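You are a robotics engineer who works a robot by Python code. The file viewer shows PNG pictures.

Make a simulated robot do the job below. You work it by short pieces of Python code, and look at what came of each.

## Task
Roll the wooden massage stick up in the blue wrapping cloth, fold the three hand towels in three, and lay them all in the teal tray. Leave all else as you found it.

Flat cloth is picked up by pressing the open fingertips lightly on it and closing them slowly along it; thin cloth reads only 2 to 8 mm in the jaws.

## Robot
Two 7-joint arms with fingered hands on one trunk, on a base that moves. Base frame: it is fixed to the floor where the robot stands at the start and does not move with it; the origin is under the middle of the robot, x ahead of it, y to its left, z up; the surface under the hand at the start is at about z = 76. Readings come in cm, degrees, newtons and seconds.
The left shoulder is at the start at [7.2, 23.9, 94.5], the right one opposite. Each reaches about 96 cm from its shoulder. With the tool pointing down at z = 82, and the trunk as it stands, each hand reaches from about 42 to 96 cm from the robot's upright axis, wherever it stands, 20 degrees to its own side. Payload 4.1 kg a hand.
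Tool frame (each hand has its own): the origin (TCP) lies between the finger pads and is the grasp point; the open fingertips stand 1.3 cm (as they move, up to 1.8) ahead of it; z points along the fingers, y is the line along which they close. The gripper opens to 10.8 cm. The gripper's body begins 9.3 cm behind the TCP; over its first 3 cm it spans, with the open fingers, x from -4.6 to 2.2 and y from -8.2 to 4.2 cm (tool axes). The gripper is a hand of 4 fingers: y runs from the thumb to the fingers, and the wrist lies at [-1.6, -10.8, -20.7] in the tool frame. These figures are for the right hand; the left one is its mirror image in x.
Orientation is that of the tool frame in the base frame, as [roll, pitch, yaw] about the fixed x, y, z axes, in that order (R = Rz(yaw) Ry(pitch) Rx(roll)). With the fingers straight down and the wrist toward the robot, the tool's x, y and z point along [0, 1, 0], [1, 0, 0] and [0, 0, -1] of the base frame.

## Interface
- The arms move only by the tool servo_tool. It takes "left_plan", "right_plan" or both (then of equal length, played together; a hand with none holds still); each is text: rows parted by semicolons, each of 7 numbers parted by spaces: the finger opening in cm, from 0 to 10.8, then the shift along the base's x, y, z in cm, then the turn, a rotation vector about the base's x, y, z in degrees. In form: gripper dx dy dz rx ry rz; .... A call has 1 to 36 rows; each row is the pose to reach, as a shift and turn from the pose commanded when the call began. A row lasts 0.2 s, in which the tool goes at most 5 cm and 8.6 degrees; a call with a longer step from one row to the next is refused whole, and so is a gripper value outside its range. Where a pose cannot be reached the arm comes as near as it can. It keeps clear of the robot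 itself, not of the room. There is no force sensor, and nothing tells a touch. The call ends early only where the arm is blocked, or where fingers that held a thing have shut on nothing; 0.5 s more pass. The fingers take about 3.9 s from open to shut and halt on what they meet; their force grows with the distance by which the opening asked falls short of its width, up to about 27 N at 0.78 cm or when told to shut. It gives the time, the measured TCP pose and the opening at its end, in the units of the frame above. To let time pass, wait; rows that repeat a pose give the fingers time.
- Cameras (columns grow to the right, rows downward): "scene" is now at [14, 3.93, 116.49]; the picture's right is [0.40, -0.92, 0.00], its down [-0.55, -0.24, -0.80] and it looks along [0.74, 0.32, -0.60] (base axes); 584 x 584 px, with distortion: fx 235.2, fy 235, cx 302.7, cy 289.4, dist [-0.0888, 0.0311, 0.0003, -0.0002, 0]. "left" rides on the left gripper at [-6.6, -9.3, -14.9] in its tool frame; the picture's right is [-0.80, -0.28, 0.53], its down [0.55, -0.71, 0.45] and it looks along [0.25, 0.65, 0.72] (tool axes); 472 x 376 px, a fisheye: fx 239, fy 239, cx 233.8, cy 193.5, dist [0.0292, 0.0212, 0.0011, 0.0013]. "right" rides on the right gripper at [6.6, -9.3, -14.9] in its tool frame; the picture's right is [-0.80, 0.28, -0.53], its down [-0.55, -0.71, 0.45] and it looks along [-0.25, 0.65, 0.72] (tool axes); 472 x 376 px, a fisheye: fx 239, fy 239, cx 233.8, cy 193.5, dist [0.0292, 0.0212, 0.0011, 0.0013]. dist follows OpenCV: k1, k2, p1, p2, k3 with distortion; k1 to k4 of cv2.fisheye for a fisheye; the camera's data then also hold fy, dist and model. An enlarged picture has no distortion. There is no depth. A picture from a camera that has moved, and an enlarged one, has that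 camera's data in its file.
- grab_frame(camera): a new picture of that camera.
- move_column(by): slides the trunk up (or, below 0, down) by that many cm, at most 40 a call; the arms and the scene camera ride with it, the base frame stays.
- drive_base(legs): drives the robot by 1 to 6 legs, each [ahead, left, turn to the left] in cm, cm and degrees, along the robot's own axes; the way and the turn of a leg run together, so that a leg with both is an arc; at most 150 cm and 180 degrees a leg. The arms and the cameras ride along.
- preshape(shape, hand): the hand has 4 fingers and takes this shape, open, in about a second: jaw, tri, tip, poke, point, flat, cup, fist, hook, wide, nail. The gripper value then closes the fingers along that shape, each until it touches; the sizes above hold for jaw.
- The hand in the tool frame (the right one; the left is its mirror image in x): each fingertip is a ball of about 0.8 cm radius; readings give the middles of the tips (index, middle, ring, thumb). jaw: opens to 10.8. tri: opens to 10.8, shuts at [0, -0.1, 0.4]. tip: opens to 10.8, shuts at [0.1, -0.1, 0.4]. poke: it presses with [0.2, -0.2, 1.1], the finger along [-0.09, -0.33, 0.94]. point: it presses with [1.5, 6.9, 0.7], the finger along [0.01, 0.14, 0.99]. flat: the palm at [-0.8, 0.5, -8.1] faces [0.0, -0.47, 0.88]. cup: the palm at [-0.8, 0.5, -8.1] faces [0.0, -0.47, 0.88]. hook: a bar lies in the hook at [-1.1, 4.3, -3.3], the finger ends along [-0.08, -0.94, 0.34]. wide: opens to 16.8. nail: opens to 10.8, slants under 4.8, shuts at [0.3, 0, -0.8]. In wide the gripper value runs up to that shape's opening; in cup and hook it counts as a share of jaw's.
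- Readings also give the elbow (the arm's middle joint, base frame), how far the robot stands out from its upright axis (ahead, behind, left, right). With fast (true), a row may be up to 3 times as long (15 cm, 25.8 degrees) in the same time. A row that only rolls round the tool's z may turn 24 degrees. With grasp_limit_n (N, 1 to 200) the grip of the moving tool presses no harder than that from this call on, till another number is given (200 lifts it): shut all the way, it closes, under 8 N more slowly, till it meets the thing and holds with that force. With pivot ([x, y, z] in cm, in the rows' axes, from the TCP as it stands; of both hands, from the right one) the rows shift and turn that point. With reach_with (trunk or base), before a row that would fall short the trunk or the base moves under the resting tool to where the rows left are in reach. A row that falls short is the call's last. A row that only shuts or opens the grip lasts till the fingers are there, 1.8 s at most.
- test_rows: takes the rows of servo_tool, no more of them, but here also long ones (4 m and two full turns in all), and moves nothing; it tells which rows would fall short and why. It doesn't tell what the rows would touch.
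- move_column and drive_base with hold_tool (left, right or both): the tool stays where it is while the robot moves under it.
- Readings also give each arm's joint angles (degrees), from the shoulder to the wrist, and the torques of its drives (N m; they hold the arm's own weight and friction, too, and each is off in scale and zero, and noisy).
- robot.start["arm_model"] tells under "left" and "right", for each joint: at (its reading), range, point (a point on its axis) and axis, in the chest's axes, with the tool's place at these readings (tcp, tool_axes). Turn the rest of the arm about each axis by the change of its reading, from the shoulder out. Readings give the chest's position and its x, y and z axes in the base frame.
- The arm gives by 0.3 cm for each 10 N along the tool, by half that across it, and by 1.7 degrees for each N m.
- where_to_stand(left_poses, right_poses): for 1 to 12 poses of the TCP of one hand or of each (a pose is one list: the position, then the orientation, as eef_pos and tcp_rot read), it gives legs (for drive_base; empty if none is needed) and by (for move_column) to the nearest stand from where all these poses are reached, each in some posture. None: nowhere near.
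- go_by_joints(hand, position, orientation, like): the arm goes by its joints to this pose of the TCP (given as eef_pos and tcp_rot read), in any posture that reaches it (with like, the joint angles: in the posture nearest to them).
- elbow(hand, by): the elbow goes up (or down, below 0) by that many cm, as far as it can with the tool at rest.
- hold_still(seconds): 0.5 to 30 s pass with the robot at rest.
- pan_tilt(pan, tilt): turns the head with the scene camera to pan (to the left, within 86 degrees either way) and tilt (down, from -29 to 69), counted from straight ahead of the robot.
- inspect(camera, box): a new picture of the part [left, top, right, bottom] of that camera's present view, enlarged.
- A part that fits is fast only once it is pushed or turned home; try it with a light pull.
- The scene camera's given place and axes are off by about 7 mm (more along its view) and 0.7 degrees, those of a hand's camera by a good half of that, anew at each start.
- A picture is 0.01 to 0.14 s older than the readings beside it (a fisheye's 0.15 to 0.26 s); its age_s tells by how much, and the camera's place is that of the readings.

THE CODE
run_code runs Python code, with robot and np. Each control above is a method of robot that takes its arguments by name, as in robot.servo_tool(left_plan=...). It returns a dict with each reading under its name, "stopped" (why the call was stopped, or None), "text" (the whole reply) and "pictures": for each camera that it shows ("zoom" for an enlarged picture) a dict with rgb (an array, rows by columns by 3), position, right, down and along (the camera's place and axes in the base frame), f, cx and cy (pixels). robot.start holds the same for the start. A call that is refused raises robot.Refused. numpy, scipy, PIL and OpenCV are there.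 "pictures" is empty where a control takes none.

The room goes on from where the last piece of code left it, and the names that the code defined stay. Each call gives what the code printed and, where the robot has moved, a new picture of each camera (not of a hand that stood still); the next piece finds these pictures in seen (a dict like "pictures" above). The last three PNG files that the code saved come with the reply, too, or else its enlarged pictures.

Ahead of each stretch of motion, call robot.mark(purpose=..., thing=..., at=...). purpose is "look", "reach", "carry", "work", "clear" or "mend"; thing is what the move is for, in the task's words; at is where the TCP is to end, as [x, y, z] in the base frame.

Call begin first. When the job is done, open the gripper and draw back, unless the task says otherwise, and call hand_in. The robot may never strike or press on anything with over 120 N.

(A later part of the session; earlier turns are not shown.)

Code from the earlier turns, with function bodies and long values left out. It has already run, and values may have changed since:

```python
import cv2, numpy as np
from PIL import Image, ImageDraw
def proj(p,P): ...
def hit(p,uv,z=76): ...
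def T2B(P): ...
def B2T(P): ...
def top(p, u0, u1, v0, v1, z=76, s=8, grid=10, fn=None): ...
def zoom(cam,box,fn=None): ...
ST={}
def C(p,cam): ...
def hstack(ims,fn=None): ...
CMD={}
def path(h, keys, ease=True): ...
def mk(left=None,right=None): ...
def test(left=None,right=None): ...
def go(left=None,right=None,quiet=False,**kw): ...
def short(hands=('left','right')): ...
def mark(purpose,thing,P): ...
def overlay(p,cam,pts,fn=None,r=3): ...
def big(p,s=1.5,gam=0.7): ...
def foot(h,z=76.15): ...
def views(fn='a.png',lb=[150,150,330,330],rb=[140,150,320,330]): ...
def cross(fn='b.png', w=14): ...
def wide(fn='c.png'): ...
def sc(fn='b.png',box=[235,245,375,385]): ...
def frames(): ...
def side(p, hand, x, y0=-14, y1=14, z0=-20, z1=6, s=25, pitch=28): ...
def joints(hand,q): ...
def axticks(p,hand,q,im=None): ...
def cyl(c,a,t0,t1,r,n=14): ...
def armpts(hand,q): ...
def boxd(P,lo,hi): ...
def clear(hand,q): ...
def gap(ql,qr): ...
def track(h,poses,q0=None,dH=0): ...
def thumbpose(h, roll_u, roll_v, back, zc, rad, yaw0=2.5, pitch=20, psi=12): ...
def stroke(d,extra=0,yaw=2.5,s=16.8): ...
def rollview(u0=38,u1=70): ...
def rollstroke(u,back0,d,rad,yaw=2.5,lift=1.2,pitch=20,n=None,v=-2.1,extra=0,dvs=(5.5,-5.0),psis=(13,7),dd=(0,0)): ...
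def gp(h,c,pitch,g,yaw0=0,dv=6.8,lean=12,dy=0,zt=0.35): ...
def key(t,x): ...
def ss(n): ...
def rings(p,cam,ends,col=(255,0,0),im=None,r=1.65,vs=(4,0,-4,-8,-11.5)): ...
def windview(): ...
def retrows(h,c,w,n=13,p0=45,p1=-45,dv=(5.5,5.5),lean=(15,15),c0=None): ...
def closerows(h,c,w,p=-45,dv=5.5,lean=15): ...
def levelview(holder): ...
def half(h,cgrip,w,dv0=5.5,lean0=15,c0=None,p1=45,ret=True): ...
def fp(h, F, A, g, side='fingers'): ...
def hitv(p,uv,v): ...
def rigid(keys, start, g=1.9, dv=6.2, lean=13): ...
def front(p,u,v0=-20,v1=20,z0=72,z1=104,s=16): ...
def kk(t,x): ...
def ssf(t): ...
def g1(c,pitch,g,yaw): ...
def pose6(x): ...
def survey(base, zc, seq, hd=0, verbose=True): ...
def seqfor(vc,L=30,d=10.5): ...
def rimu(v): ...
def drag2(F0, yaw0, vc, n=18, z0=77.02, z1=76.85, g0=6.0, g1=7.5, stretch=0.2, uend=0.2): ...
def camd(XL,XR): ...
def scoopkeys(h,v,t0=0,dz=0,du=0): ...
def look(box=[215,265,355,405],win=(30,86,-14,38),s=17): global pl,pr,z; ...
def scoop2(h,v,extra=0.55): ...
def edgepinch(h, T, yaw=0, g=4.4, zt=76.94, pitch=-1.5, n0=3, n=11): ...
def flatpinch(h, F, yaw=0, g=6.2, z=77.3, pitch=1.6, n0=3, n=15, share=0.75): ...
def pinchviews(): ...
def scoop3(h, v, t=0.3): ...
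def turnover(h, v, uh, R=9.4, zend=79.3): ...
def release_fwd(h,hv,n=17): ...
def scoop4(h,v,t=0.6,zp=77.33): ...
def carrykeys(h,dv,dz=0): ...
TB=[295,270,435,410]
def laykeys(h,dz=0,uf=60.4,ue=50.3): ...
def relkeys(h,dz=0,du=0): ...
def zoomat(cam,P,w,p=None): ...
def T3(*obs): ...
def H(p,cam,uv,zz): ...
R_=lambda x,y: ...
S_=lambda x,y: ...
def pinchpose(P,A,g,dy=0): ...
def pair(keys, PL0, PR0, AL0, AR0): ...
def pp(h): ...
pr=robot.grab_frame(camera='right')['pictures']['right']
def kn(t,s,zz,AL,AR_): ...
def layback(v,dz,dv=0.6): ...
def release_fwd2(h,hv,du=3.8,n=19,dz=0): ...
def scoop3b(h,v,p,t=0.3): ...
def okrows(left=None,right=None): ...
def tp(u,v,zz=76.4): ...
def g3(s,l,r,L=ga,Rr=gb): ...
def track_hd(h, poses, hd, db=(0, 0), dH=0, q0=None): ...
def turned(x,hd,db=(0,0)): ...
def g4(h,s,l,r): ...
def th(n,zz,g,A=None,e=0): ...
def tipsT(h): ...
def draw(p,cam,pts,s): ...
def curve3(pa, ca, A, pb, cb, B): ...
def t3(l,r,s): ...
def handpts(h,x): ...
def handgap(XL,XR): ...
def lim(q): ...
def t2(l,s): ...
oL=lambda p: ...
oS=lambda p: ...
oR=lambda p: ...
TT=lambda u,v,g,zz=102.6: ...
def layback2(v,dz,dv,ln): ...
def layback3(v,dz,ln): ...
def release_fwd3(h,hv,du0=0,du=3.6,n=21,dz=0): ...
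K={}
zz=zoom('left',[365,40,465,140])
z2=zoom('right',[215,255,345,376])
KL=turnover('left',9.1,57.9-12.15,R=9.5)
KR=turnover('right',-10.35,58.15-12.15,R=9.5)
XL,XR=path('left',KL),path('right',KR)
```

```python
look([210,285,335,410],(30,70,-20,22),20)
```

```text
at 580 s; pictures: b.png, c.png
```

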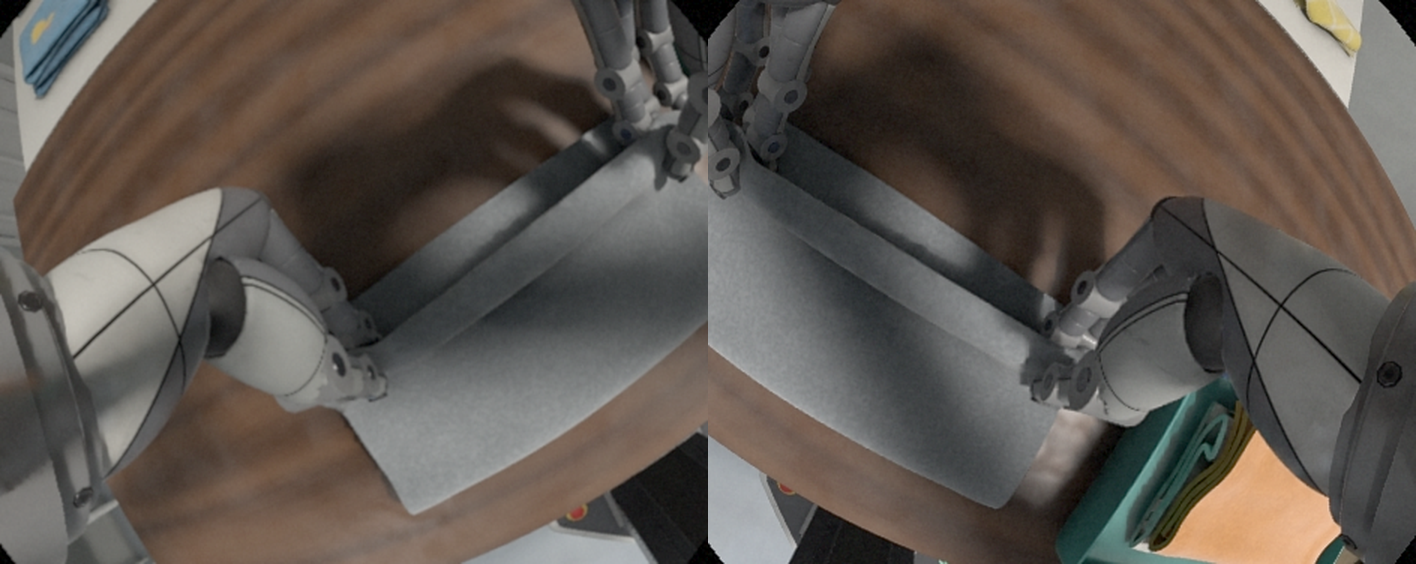

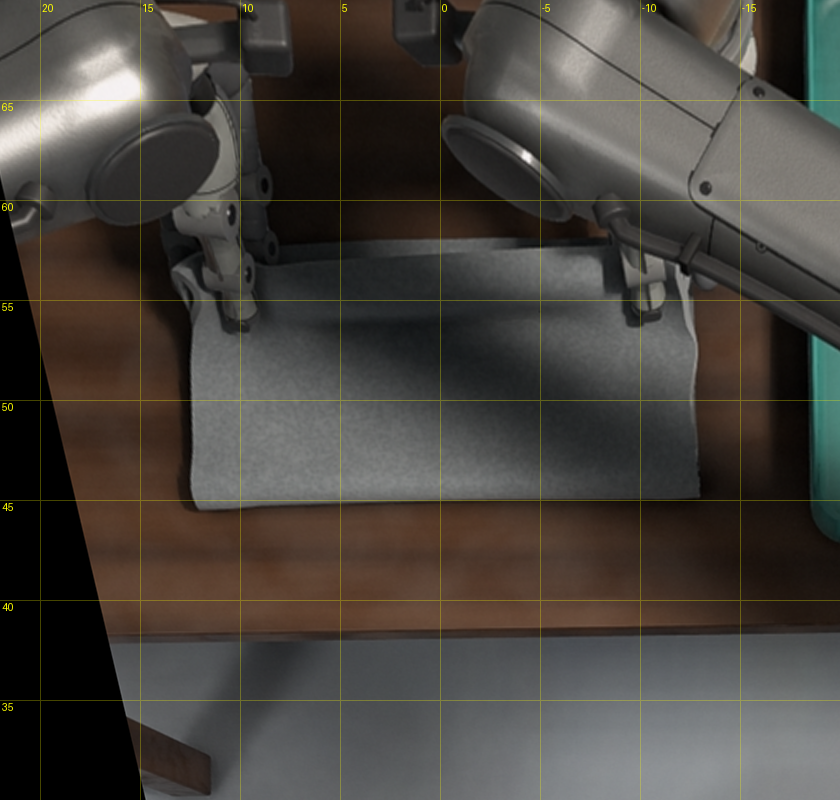

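```python
zz=zoom('right',[265,250,390,376]); big(zz,2.2,.6).save('a.png')
for uv in [(352,265),(340,281),(333,286),(283,362),(300,365)]:
    d=np.ravel(hit(C(pr,'right'),uv,70))-pr['position']; o=B2T(np.array(pr['position'])); d=B2T(np.array(pr['position'])+d)-o
    print(uv,(o+d*(-24.0-o[1])/d[1]).round(1))
```

```text
(352, 265) [ 59.2 -24.   78.5]
(340, 281) [ 57.1 -24.   78.1]
(333, 286) [ 56.3 -24.   77.5]
(283, 362) [ 46.1 -24.   77.3]
(300, 365) [ 47.3 -24.   79.6]
at 580 s; pictures: a.png
```

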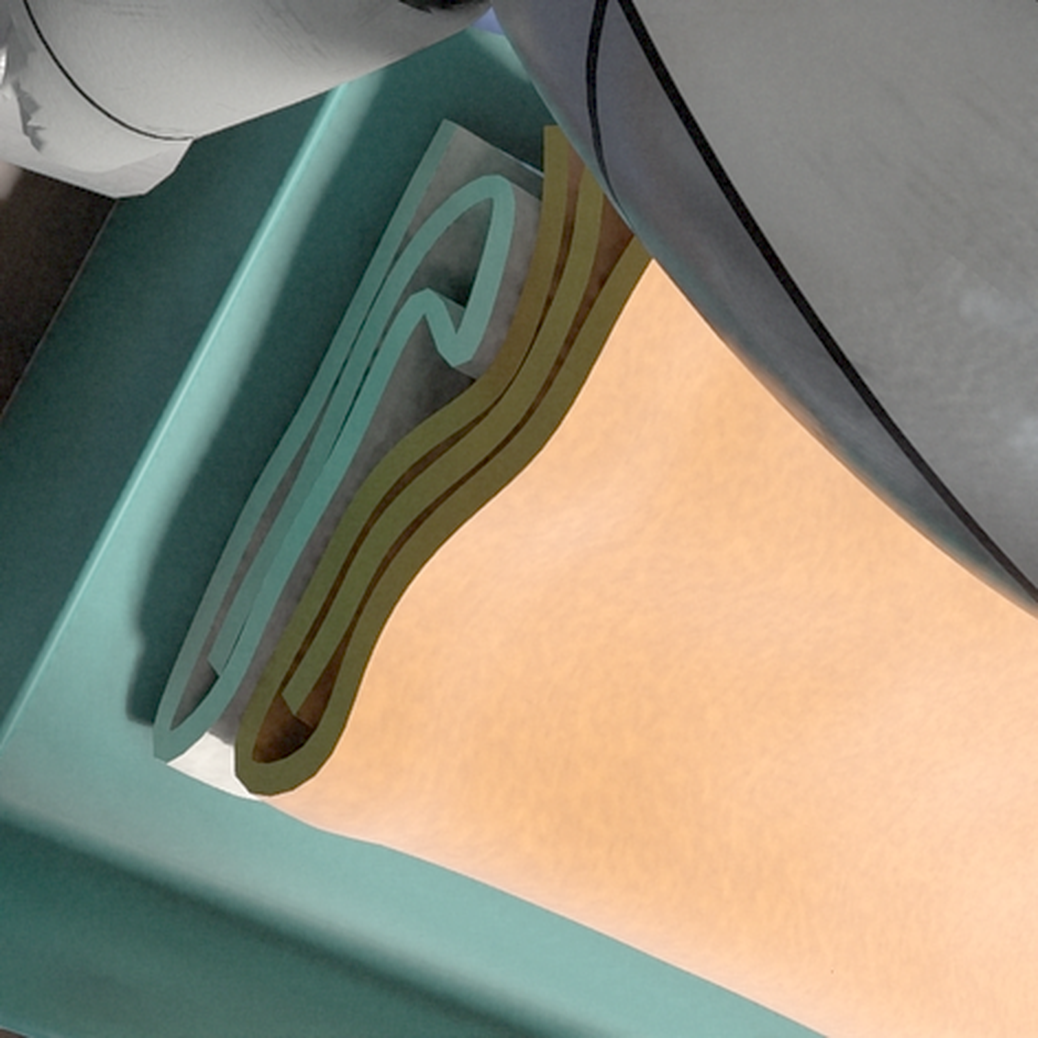

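```python
import inspect
hvL=fp('left',[48.6,9.1,83],[2,0,0],7.6); hvR=fp('right',[49.1,-10.4,83],[2,0,0],7.6)
L=path('left',release_fwd2('left',hvL,du=4.0,n=18)); R=path('right',release_fwd2('right',hvR,du=4.0,n=18))
print(np.round(L,1))
if okrows(L,R):
    mark('clear','grey hand towel',hvR[:3]); r=go(L,R)
```

```text
[[ 54.7   9.1  79.3 -33.    0.    0.    0.6]
 [ 54.9   9.1  79.2 -33.    0.    0.    1.2]
 [ 55.2   9.1  79.3 -33.    0.    0.    1.8]
 [ 55.6   9.1  79.3 -33.    0.    0.    2.3]
 [ 56.4   9.1  79.4 -32.6   0.    0.    2.7]
 [ 57.4   9.1  79.5 -31.5   0.    0.    3.2]
 [ 58.3   9.1  79.7 -29.9   0.    0.    3.6]
 [ 58.6   9.1  80.  -28.    0.    0.    4. ]
 [ 58.5   9.1  80.9 -25.    0.    0.    4.4]
 [ 58.1   9.1  82.4 -20.5   0.    0.    4.9]
 [ 57.5   9.1  83.9 -15.8   0.    0.    5.4]
 [ 56.8   9.1  84.5 -12.    0.    0.    5.8]
 [ 55.5   9.1  84.4  -8.9   0.    0.    6.1]
 [ 53.3   9.1  84.3  -5.9   0.    0.    6.4]
 [ 50.6   9.1  84.   -3.    0.    0.    6.7]
 [ 47.8   9.1  83.7  -0.7   0.    0.    7. ]
 [ 45.5   9.1  83.5   1.1   0.    0.    7.3]
 [ 44.    9.1  83.2   2.    0.    0.    7.6]]
t 584.3 left P [43.93  9.16 83.19] A [ 1.9  0.1 -0.2] err [-0.06  0.06 -0.04] w 7.83 cmd 7.6 q [ -6  49 -58 121 -21 -61  78] tq [ 4.1   7.99  3.3   7.91 -1.57  0.32  0.02]
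     tool tips [[-0.93, 4.53, 0.56], [0.95, 4.47, 0.44], [2.74, 4.54, -0.02], [0.57, -4.34, 0.41]] tip z [81.98 82.1  82.55 81.83]
t 584.3 right P [ 44.43 -10.47  83.27] A [ 2.1 -0.2 -0.2] err [-0.06 -0.07  0.04] w 7.5 cmd 7.6 q [  9  12 -76 104 -27 -86  80] tq [ 7.68 -5.76  3.36  8.72 -1.44  0.21  0.01]
     tool tips [[0.91, 4.47, 0.37], [-1.06, 4.45, 0.35], [-2.8, 4.64, 0.09], [-0.51, -4.61, 0.29]] tip z [82.26 82.29 82.56 82.01]
at 584 s; pictures: scene, right, left
```

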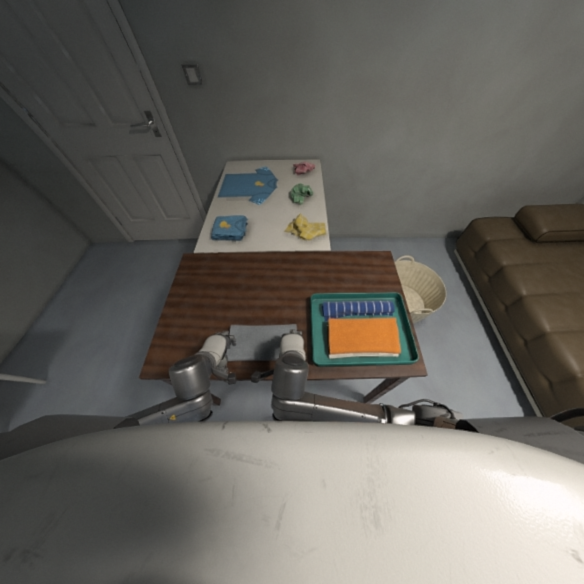

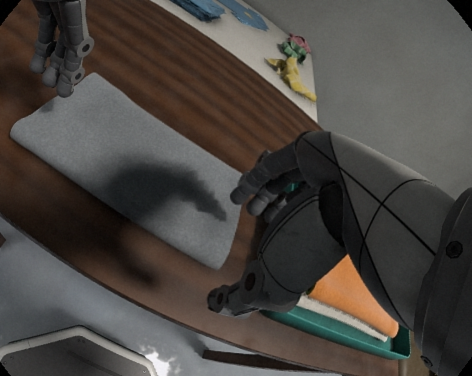

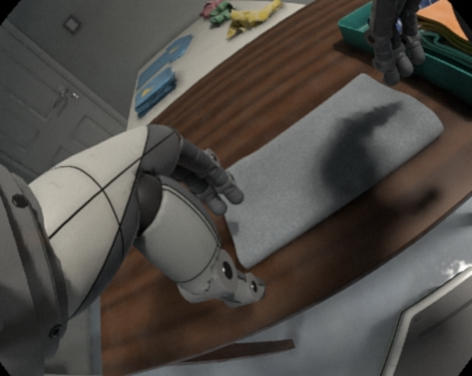

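```python
look([210,285,335,410],(30,70,-20,22),20)
zt=zoom('scene',TB,'a.png')
```

```text
at 584 s; pictures: b.png, c.png, a.png
```

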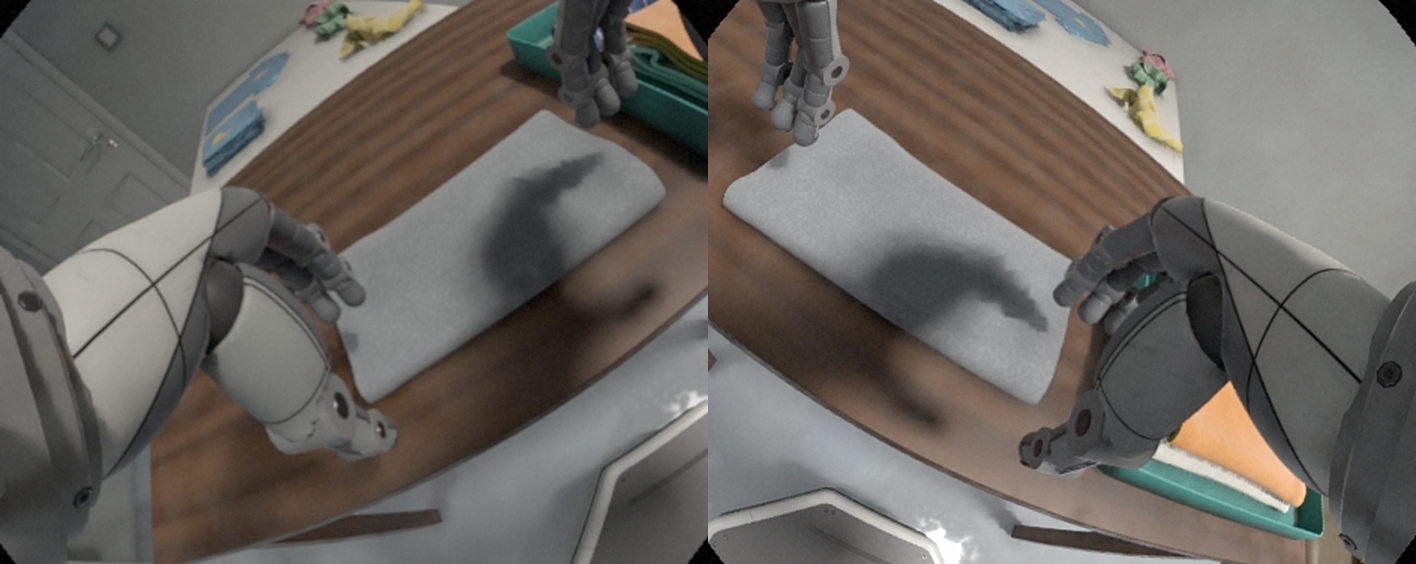

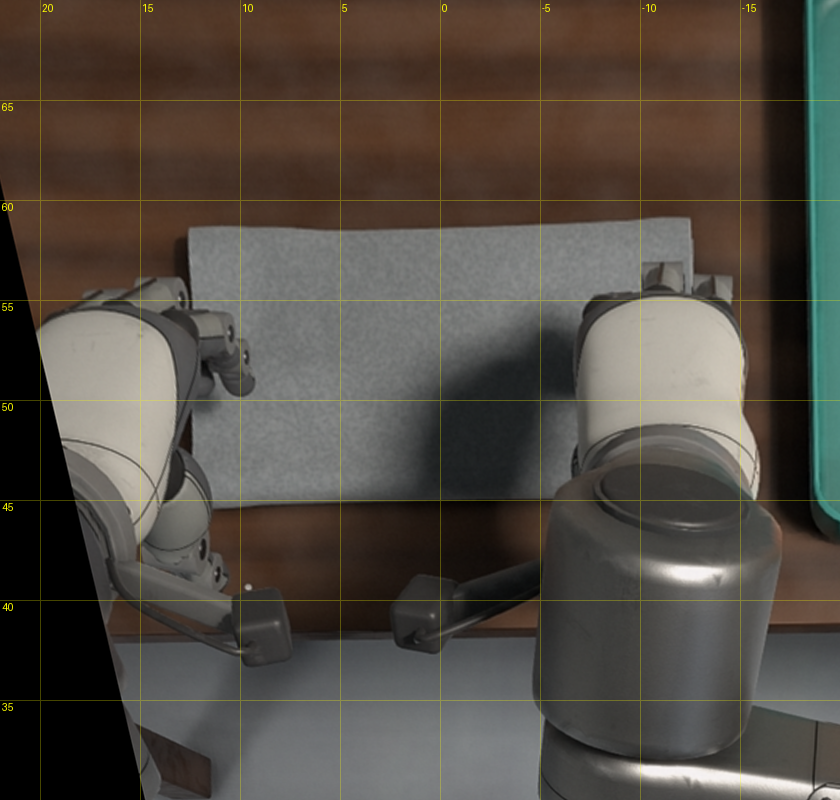

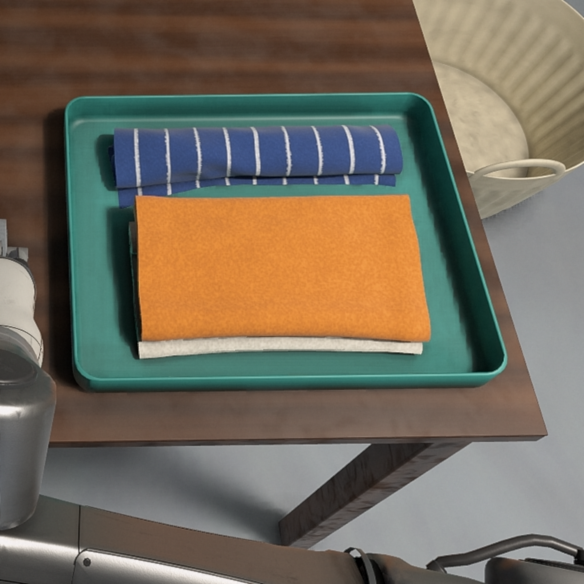

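```python
z1=zoom('left',[392,0,472,80],'a.png')
z2=zoom('right',[300,255,420,365],'b.png')
z3=zoom('scene',[312,290,362,340],'c.png')
```

```text
at 584 s; pictures: a.png, b.png, c.png
```

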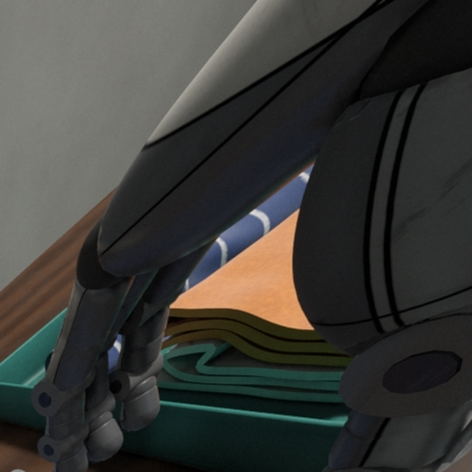

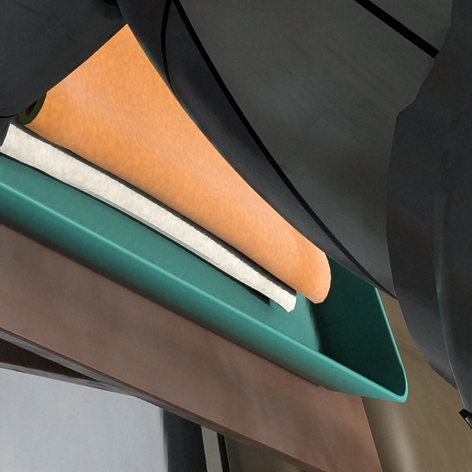

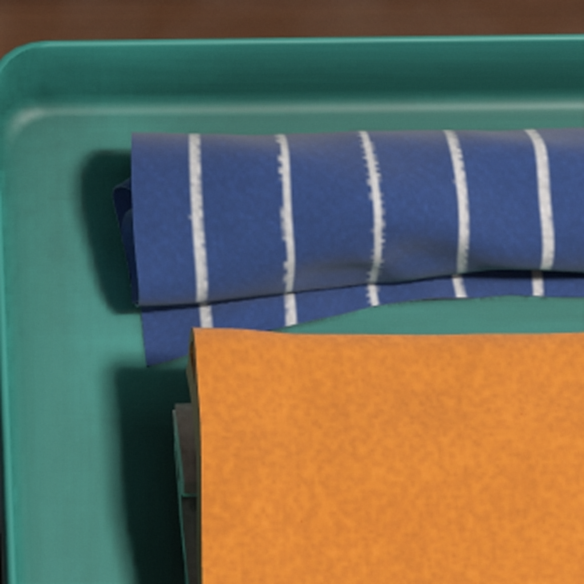

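```python
from PIL import Image
im=z1['rgb'] if isinstance(z1,dict) else z1.rgb
c=np.clip((im[290:420,120:370].astype(float)/255)**0.7*1.6,0,1)
Image.fromarray((c*255).astype(np.uint8)).resize((1250,650),Image.BICUBIC).save('a.png')
im=z2['rgb']
c=np.clip((im[60:200,0:140].astype(float)/255)**0.6,0,1)
Image.fromarray((c*255).astype(np.uint8)).resize((700,700),Image.BICUBIC).save('b.png')
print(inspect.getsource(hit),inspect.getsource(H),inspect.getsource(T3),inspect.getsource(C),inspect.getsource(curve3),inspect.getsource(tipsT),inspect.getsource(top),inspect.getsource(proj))
```

```text
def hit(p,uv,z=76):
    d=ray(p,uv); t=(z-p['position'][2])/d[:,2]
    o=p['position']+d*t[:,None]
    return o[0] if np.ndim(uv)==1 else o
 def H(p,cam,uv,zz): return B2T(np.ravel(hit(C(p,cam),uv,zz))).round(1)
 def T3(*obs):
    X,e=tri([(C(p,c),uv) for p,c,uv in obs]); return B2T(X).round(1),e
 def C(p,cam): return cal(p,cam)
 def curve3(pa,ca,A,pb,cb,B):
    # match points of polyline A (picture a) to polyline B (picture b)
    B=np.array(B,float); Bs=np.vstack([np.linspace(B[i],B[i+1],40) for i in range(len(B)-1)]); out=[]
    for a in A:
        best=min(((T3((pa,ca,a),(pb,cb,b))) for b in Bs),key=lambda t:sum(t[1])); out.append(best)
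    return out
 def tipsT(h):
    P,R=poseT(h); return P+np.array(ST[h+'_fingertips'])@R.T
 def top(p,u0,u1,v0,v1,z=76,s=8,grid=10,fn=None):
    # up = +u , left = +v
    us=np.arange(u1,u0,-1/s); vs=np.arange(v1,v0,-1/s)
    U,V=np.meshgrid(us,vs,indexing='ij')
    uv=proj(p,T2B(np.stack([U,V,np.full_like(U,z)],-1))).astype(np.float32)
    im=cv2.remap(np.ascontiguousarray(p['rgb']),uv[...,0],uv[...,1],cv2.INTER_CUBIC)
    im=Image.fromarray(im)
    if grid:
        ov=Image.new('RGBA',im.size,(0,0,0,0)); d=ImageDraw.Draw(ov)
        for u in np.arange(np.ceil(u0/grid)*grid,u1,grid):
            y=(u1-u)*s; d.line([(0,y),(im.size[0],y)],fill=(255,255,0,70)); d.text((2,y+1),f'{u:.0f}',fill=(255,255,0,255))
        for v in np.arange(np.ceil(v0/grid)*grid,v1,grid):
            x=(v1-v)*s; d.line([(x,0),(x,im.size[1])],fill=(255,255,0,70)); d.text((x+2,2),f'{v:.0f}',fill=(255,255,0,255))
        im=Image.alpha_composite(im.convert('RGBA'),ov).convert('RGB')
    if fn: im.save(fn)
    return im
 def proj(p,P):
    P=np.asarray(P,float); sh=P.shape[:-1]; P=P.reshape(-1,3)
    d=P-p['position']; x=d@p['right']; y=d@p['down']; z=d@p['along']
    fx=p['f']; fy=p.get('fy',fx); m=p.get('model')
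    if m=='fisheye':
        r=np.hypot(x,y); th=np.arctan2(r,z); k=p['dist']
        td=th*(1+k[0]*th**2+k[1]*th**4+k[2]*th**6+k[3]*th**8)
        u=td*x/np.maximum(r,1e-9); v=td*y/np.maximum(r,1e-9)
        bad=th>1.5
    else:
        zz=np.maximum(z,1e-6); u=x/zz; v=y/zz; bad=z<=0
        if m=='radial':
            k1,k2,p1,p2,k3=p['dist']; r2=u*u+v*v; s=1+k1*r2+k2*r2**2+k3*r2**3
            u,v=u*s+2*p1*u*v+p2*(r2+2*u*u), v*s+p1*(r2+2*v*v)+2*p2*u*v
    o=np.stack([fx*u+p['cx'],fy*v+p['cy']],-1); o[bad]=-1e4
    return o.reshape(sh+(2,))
at 584 s; pictures: a.png, b.png
```

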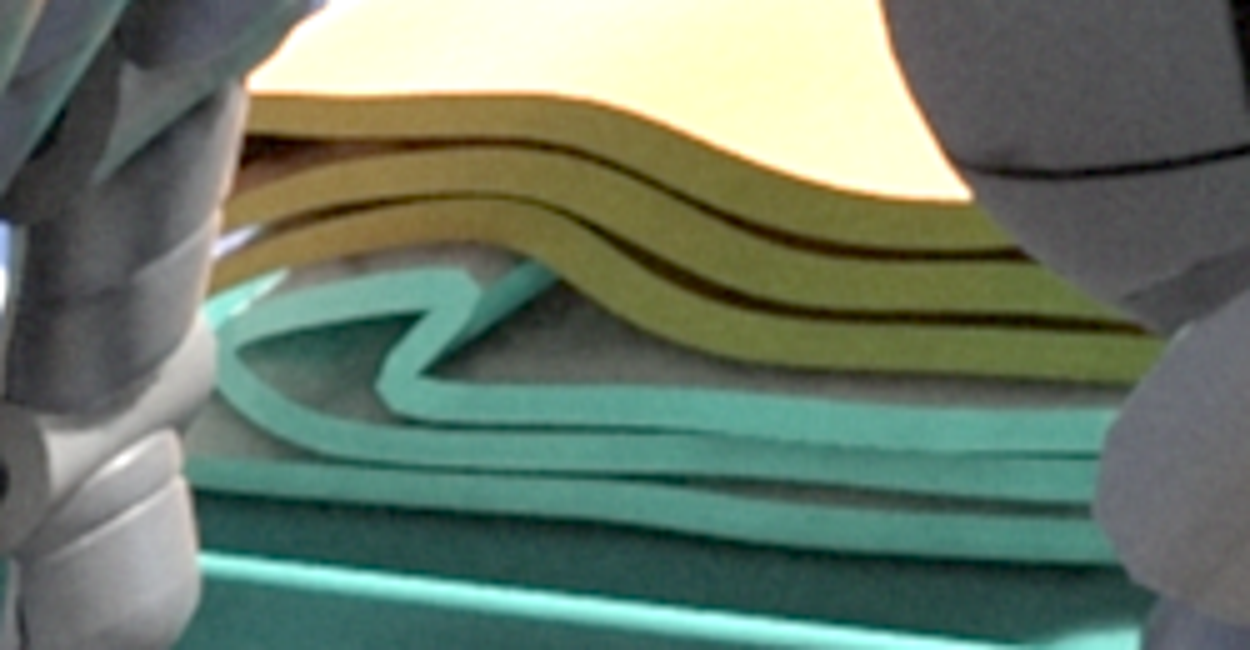

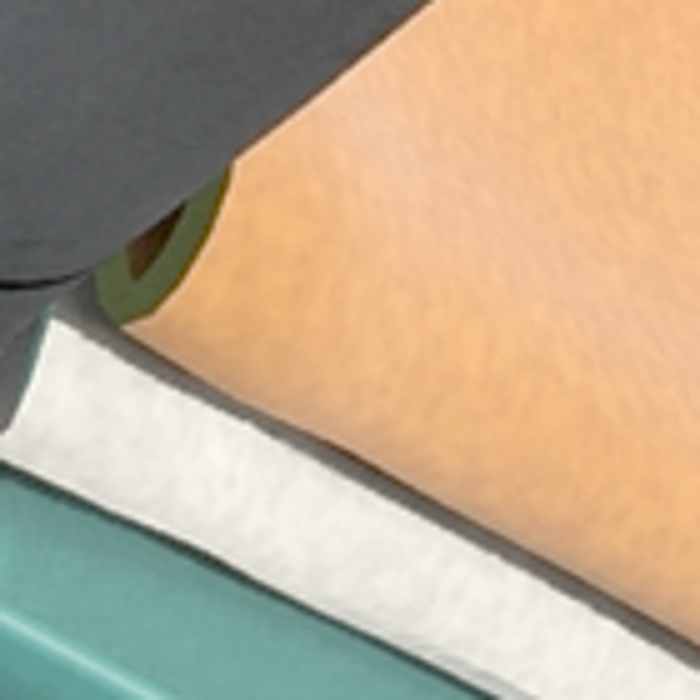

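```python
F0={'left':[48.7,9.1],'right':[49.05,-10.4]}
X=drag2(F0,{'left':0,'right':0},-1.0,n=13,z0=77.6,z1=77.33,g0=8,g1=7.5,stretch=0,uend=0.1)
P={}
for h in F0:
    x=fp(h,[*F0[h],77.6],[0,0,0],8)
    P[h]=np.vstack([path(h,[kk(3,x+[0,0,0.8,0,0,0,0]),kk(5,x)]),X[h]])
print(np.round(P['left'],1)); print(np.round(P['right'][-1],1))
print(okrows(P['left'],P['right']))
```

```text
[[44.   9.1 81.9  1.3  0.   0.   7.7]
 [43.9  9.1 80.1  0.4  0.   0.   7.9]
 [43.9  9.1 78.8  0.   0.   0.   8. ]
 [43.9  9.1 78.2  0.   0.   0.   8. ]
 [43.9  9.1 78.   0.   0.   0.   8. ]
 [43.5  9.1 78.   0.   0.   0.   8. ]
 [43.   9.1 78.   0.   0.   0.   8. ]
 [42.3  9.  78.   0.   0.   0.   7.9]
 [41.4  9.  77.4  6.5  0.   0.   7.9]
 [40.5  9.  76.8 13.   0.   0.   7.8]
 [39.7  8.9 76.3 19.5  0.   0.   7.8]
 [38.8  8.9 75.7 26.   0.   0.   7.7]
 [38.1  8.9 75.2 32.5  0.   0.   7.7]
 [37.4  8.8 74.8 38.   0.   0.   7.6]
 [36.5  8.8 74.8 38.   0.   0.   7.6]
 [35.8  8.8 74.8 38.   0.   0.   7.5]
 [35.2  8.8 74.8 38.   0.   0.   7.5]
 [34.9  8.8 74.8 38.   0.   0.   7.5]]
[ 35.1 -10.8  74.8  38.    0.    0.    7.5]
True
at 584 s; pictures: scene
```

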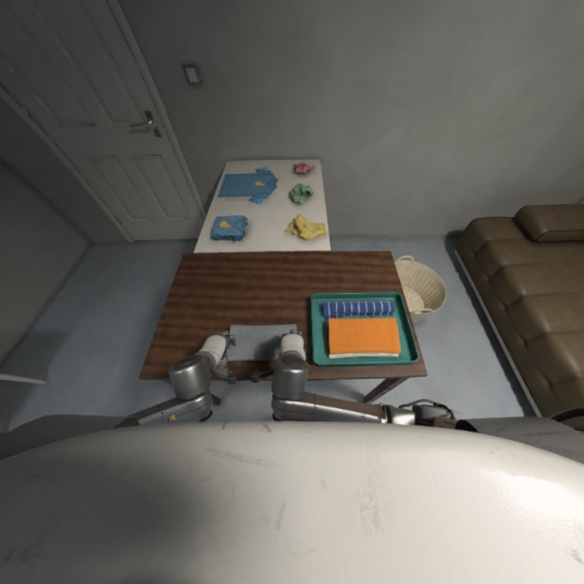

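```python
mark('reach','grey hand towel',P['right'][-1,:3]); r=go(P['left'],P['right'])
```

```text
t 588.4 left P [34.86  8.86 74.95] A [38.5 -0.   0.2] err [-0.01  0.11  0.11] w 7.68 cmd 7.5 q [ -21   38  -56   82 -105  -57  142] tq [-5.64  7.15  0.2   4.49  0.06  0.15 -0.01]
     tool tips [[-0.94, 4.91, 0.38], [1.03, 4.95, 0.38], [2.77, 4.63, -0.01], [0.47, -4.36, 0.32]] tip z [76.91 76.94 77.05 71.19]
t 588.4 right P [ 35.09 -10.8   74.97] A [38.4 -0.  -0.1] err [-0.05 -0.05  0.13] w 7.65 cmd 7.5 q [  1  10 -94  67 -76 -85 123] tq [ 0.8  -3.89 -0.15  6.61 -0.36 -0.18  0.1 ]
     tool tips [[0.89, 4.8, 0.32], [-0.93, 4.92, 0.47], [-2.81, 4.38, -0.01], [-0.54, -4.27, 0.33]] tip z [76.9  76.86 76.9  71.26]
at 589 s; pictures: scene, right, left
```

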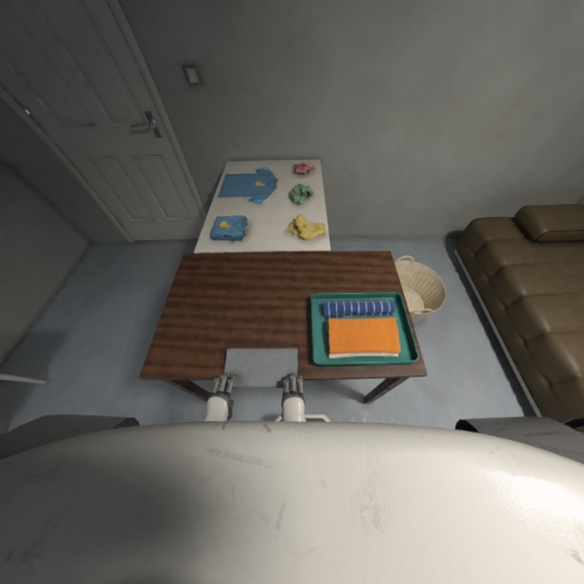

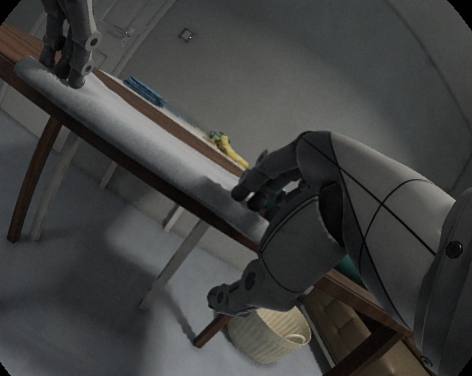

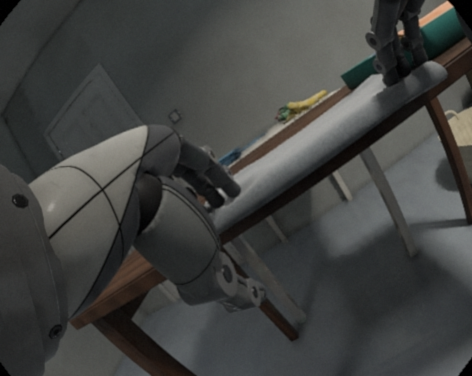

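```python
look([210,285,335,410],(30,70,-20,22),20)
L=path('left',scoop4('left',CMD['left'][1])); R=path('right',scoop4('right',CMD['right'][1]))
print(okrows(L,R))
```

```text
True
at 589 s; pictures: scene, right, b.png, c.png
```

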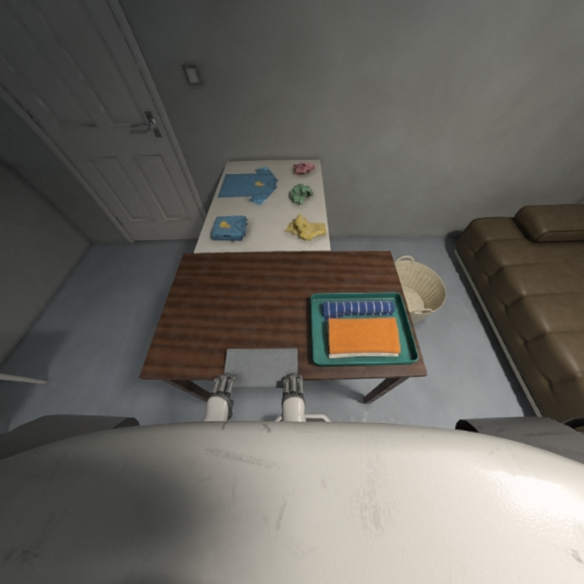

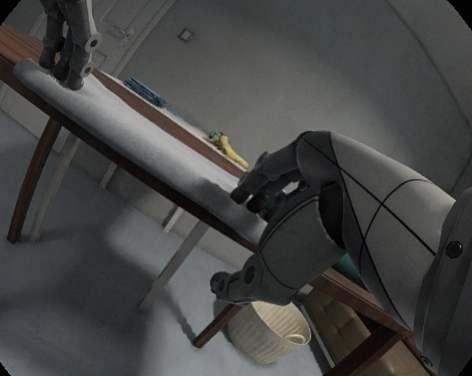

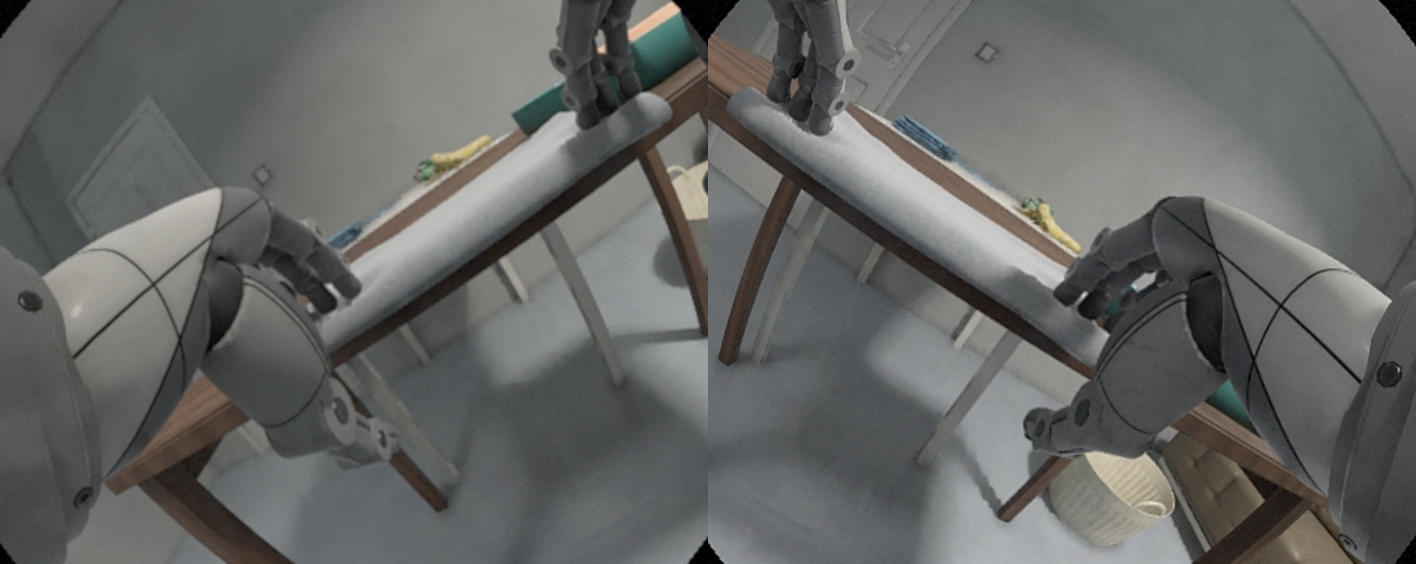

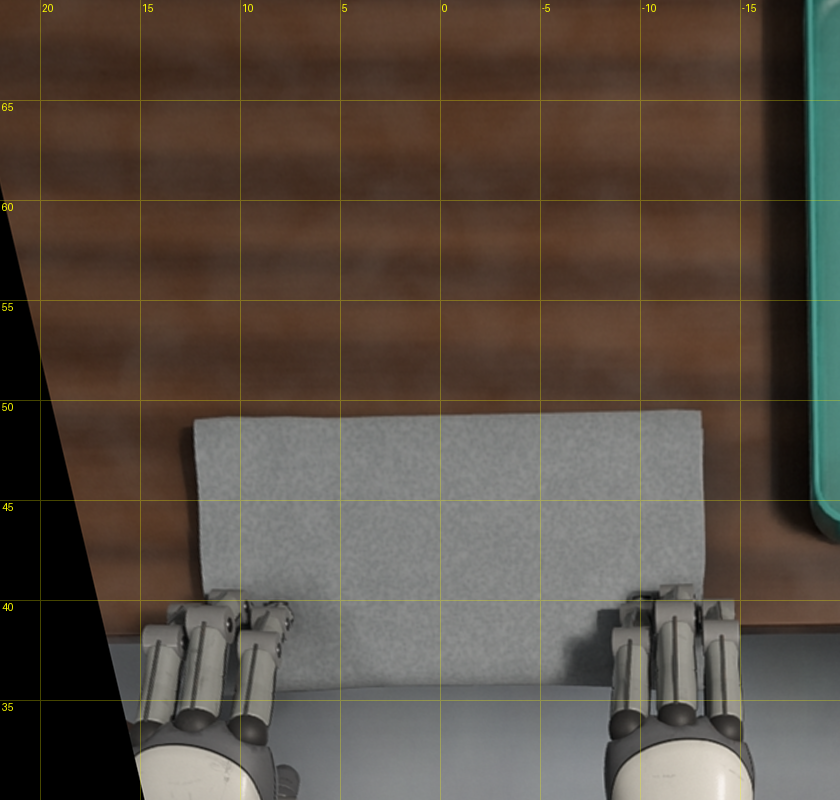

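```python
r=robot.grab_frame(camera='right'); print([k for k in r.keys()]); print(r['text'][:1500])
print(ST['right_fingertips'])
```

```text
['stopped', 'text', 'taken', 'pictures']
taken
[[0.89, 4.8, 0.32], [-0.93, 4.92, 0.47], [-2.81, 4.38, -0.01], [-0.54, -4.27, 0.33]]
at 589 s; pictures: none, as the robot has not moved
```

```python
pr=robot.grab_frame(camera='right')['pictures']['right']; pl=robot.grab_frame(camera='left')['pictures']['left']
ims=[]
for h,p in (('left',pl),('right',pr)):
    T=tipsT(h); uv=proj(C(p,h),T2B(T)); im=Image.fromarray(p['rgb']).resize((944,752),Image.BICUBIC); d=ImageDraw.Draw(im)
    for a in uv: d.ellipse([2*a[0]-4,2*a[1]-4,2*a[0]+4,2*a[1]+4],fill='red')
    ims.append(im.crop((300,250,700,700)))
hstack(ims,'a.png')
t=robot.test_rows(right_plan='7.5 0 0 0 0 0 0'); print(t['text'][:800])
```

```text
every row is in reach
right fingertips at the last pose, as now bent (base frame): [[40.0, 4.3, 77.4], [40.7, 2.6, 77.4], [40.9, 0.7, 77.6], [33.8, 0.4, 71.9]]
at 589 s; pictures: scene, a.png
```

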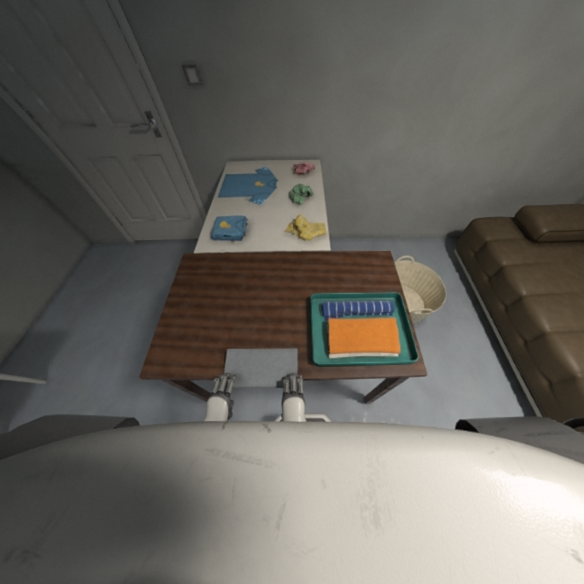

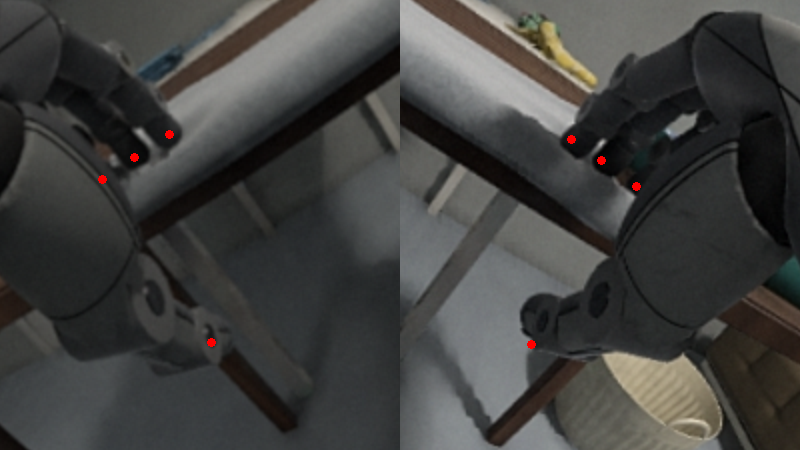

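```python
print(B2T(np.array([[40.0, 4.3, 77.4], [40.7, 2.6, 77.4], [40.9, 0.7, 77.6], [33.8, 0.4, 71.9]])).round(2)); print(tipsT('right').round(2))
t=robot.test_rows(left_plan='7.5 0 0 0 0 0 0'); print(t['text'][:800]); print(T2B(tipsT('left')).round(1))
print(np.round(R,1))
```

```text
[[ 39.01  -9.84  77.4 ]
 [ 39.07 -11.68  77.4 ]
 [ 38.6  -13.53  77.6 ]
 [ 31.84 -11.35  71.9 ]]
[[ 39.05  -9.9   77.7 ]
 [ 39.24 -11.72  77.66]
 [ 38.52 -13.6   77.7 ]
 [ 31.95 -11.34  72.06]]
every row is in reach
left fingertips at the last pose, as now bent (base frame): [[33.5, 20.8, 77.3], [33.0, 22.6, 77.4], [32.0, 24.1, 77.7], [26.3, 19.6, 71.8]]
[[33.8 20.9 77.7]
 [33.1 22.8 77.7]
 [32.1 24.2 77.8]
 [26.4 19.7 72. ]]
[[ 35.  -10.8  74.7  39.3   0.    0.    7.4]
 [ 34.9 -10.8  74.6  42.    0.    0.    7.3]
 [ 35.4 -10.8  74.9  46.7   0.    0.    7. ]
 [ 36.1 -10.8  75.3  52.    0.    0.    6.6]
 [ 36.6 -10.8  75.4  56.4   0.    0.    6.2]
 [ 37.1 -10.8  75.4  60.3   0.    0.    5.8]
 [ 37.6 -10.8  75.5  62.    0.    0.    5.4]
 [ 38.1 -10.8  75.7  62.    0.    0.    5. ]
 [ 38.7 -10.8  75.9  62.    0.    0.    4.7]
 [ 39.  -10.8  76.2  62.    0.    0.    4.3]
 [ 38.9 -10.8  76.6  62.    0.    0.    3.8]
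 [ 38.7 -10.8  77.   62.    0.    0.    3.2]
 [ 38.5 -10.8  77.1  62.    0.    0.    2.7]
 [ 38.3 -10.8  77.1  62.    0.    0.    2.2]
 [ 38.1 -10.8  77.1  62.    0.    0.    1.6]
 [ 37.9 -10.8  77.   62.    0.    0.    1.1]
 [ 37.8 -10.8  77.   62.    0.    0.    0.5]
 [ 37.7 -10.8  76.9  62.    0.    0.    0. ]]
at 589 s; pictures: scene
```

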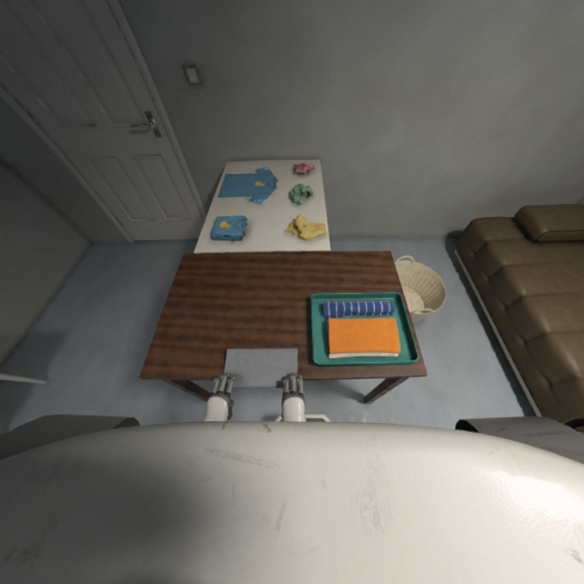

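```python
mark('reach','grey hand towel',R[-1,:3])
r=go(L[:8],R[:8],grasp_limit_n=12)
ok=all(abs(ST[h+'_fingertips'][3][1]+(CMD[h][6]/2+0.8))<0.5 for h in ('left','right'))
print(ok)
if ok and not r['stopped']: r=go(L[8:],R[8:])
```

```text
t 591.0 left P [37.8   8.79 75.67] A [62.2 -0.3 -0.2] err [-0.07  0.04  0.  ] w 4.93 cmd 5.03 q [ -14   29  -57   59 -121  -81  159] tq [-2.43  5.94  1.04  4.7  -0.09 -0.58  0.02]
     tool tips [[-0.95, 3.12, 0.35], [1.0, 3.5, 0.48], [2.71, 3.12, -0.03], [0.22, -2.94, 0.31]] tip z [77.47 77.74 77.63 72.12]
t 591.0 right P [ 38.04 -10.79  75.7 ] A [61.8 -0.  -0.3] err [-0.11 -0.04  0.03] w 5.12 cmd 5.03 q [  3   0 -96  39 -88 -98 141] tq [ 3.38 -5.8   1.44  5.7  -0.67 -0.82  0.11]
     tool tips [[0.84, 3.23, 0.45], [-1.02, 3.42, 0.35], [-2.61, 3.16, -0.02], [-0.37, -3.24, 0.26]] tip z [77.53 77.75 77.71 71.92]
True
t 594.4 left P [37.32  8.8  77.15] A [62.6 -0.2 -0.1] err [-0.1   0.05  0.21] w 0.0 cmd 0.0 q [ -15   31  -57   64 -121  -81  157] tq [-4.42  6.34 -0.35  2.34  0.41  0.66 -0.02]
     tool tips [[-0.96, 0.78, 0.6], [1.0, 0.79, 0.57], [2.72, 0.3, 0.06], [-0.09, -1.3, 0.37]] tip z [76.77 76.79 76.58 75.03]
t 594.4 right P [ 37.57 -10.78  77.09] A [62.  -0.  -0.2] err [-0.12 -0.03  0.15] w 0.0 cmd 0.0 q [  3   2 -96  44 -89 -99 138] tq [ 1.85 -4.52  0.7   5.58 -0.27 -0.01  0.06]
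     tool tips [[1.02, 0.77, 0.57], [-0.92, 1.11, 0.59], [-2.73, 0.12, 0.07], [-0.04, -1.21, 0.48]] tip z [76.7  77.   76.37 75.  ]
at 594 s; pictures: scene, right, left
```

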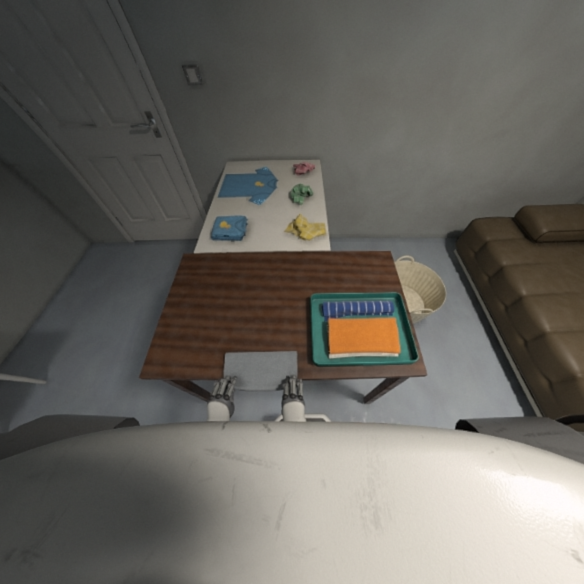

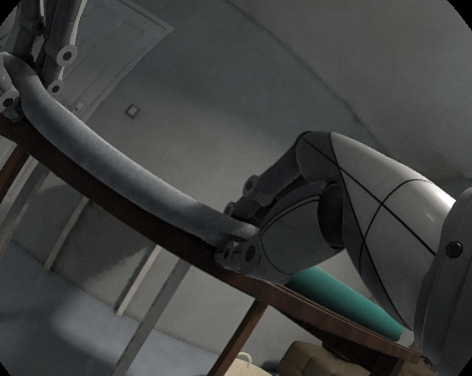

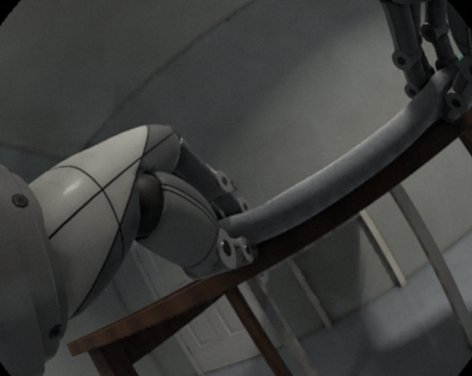

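```python
look([210,285,335,410],(30,70,-20,22),20); pinchviews()
```

```text
at 594 s; pictures: b.png, c.png, a.png
```

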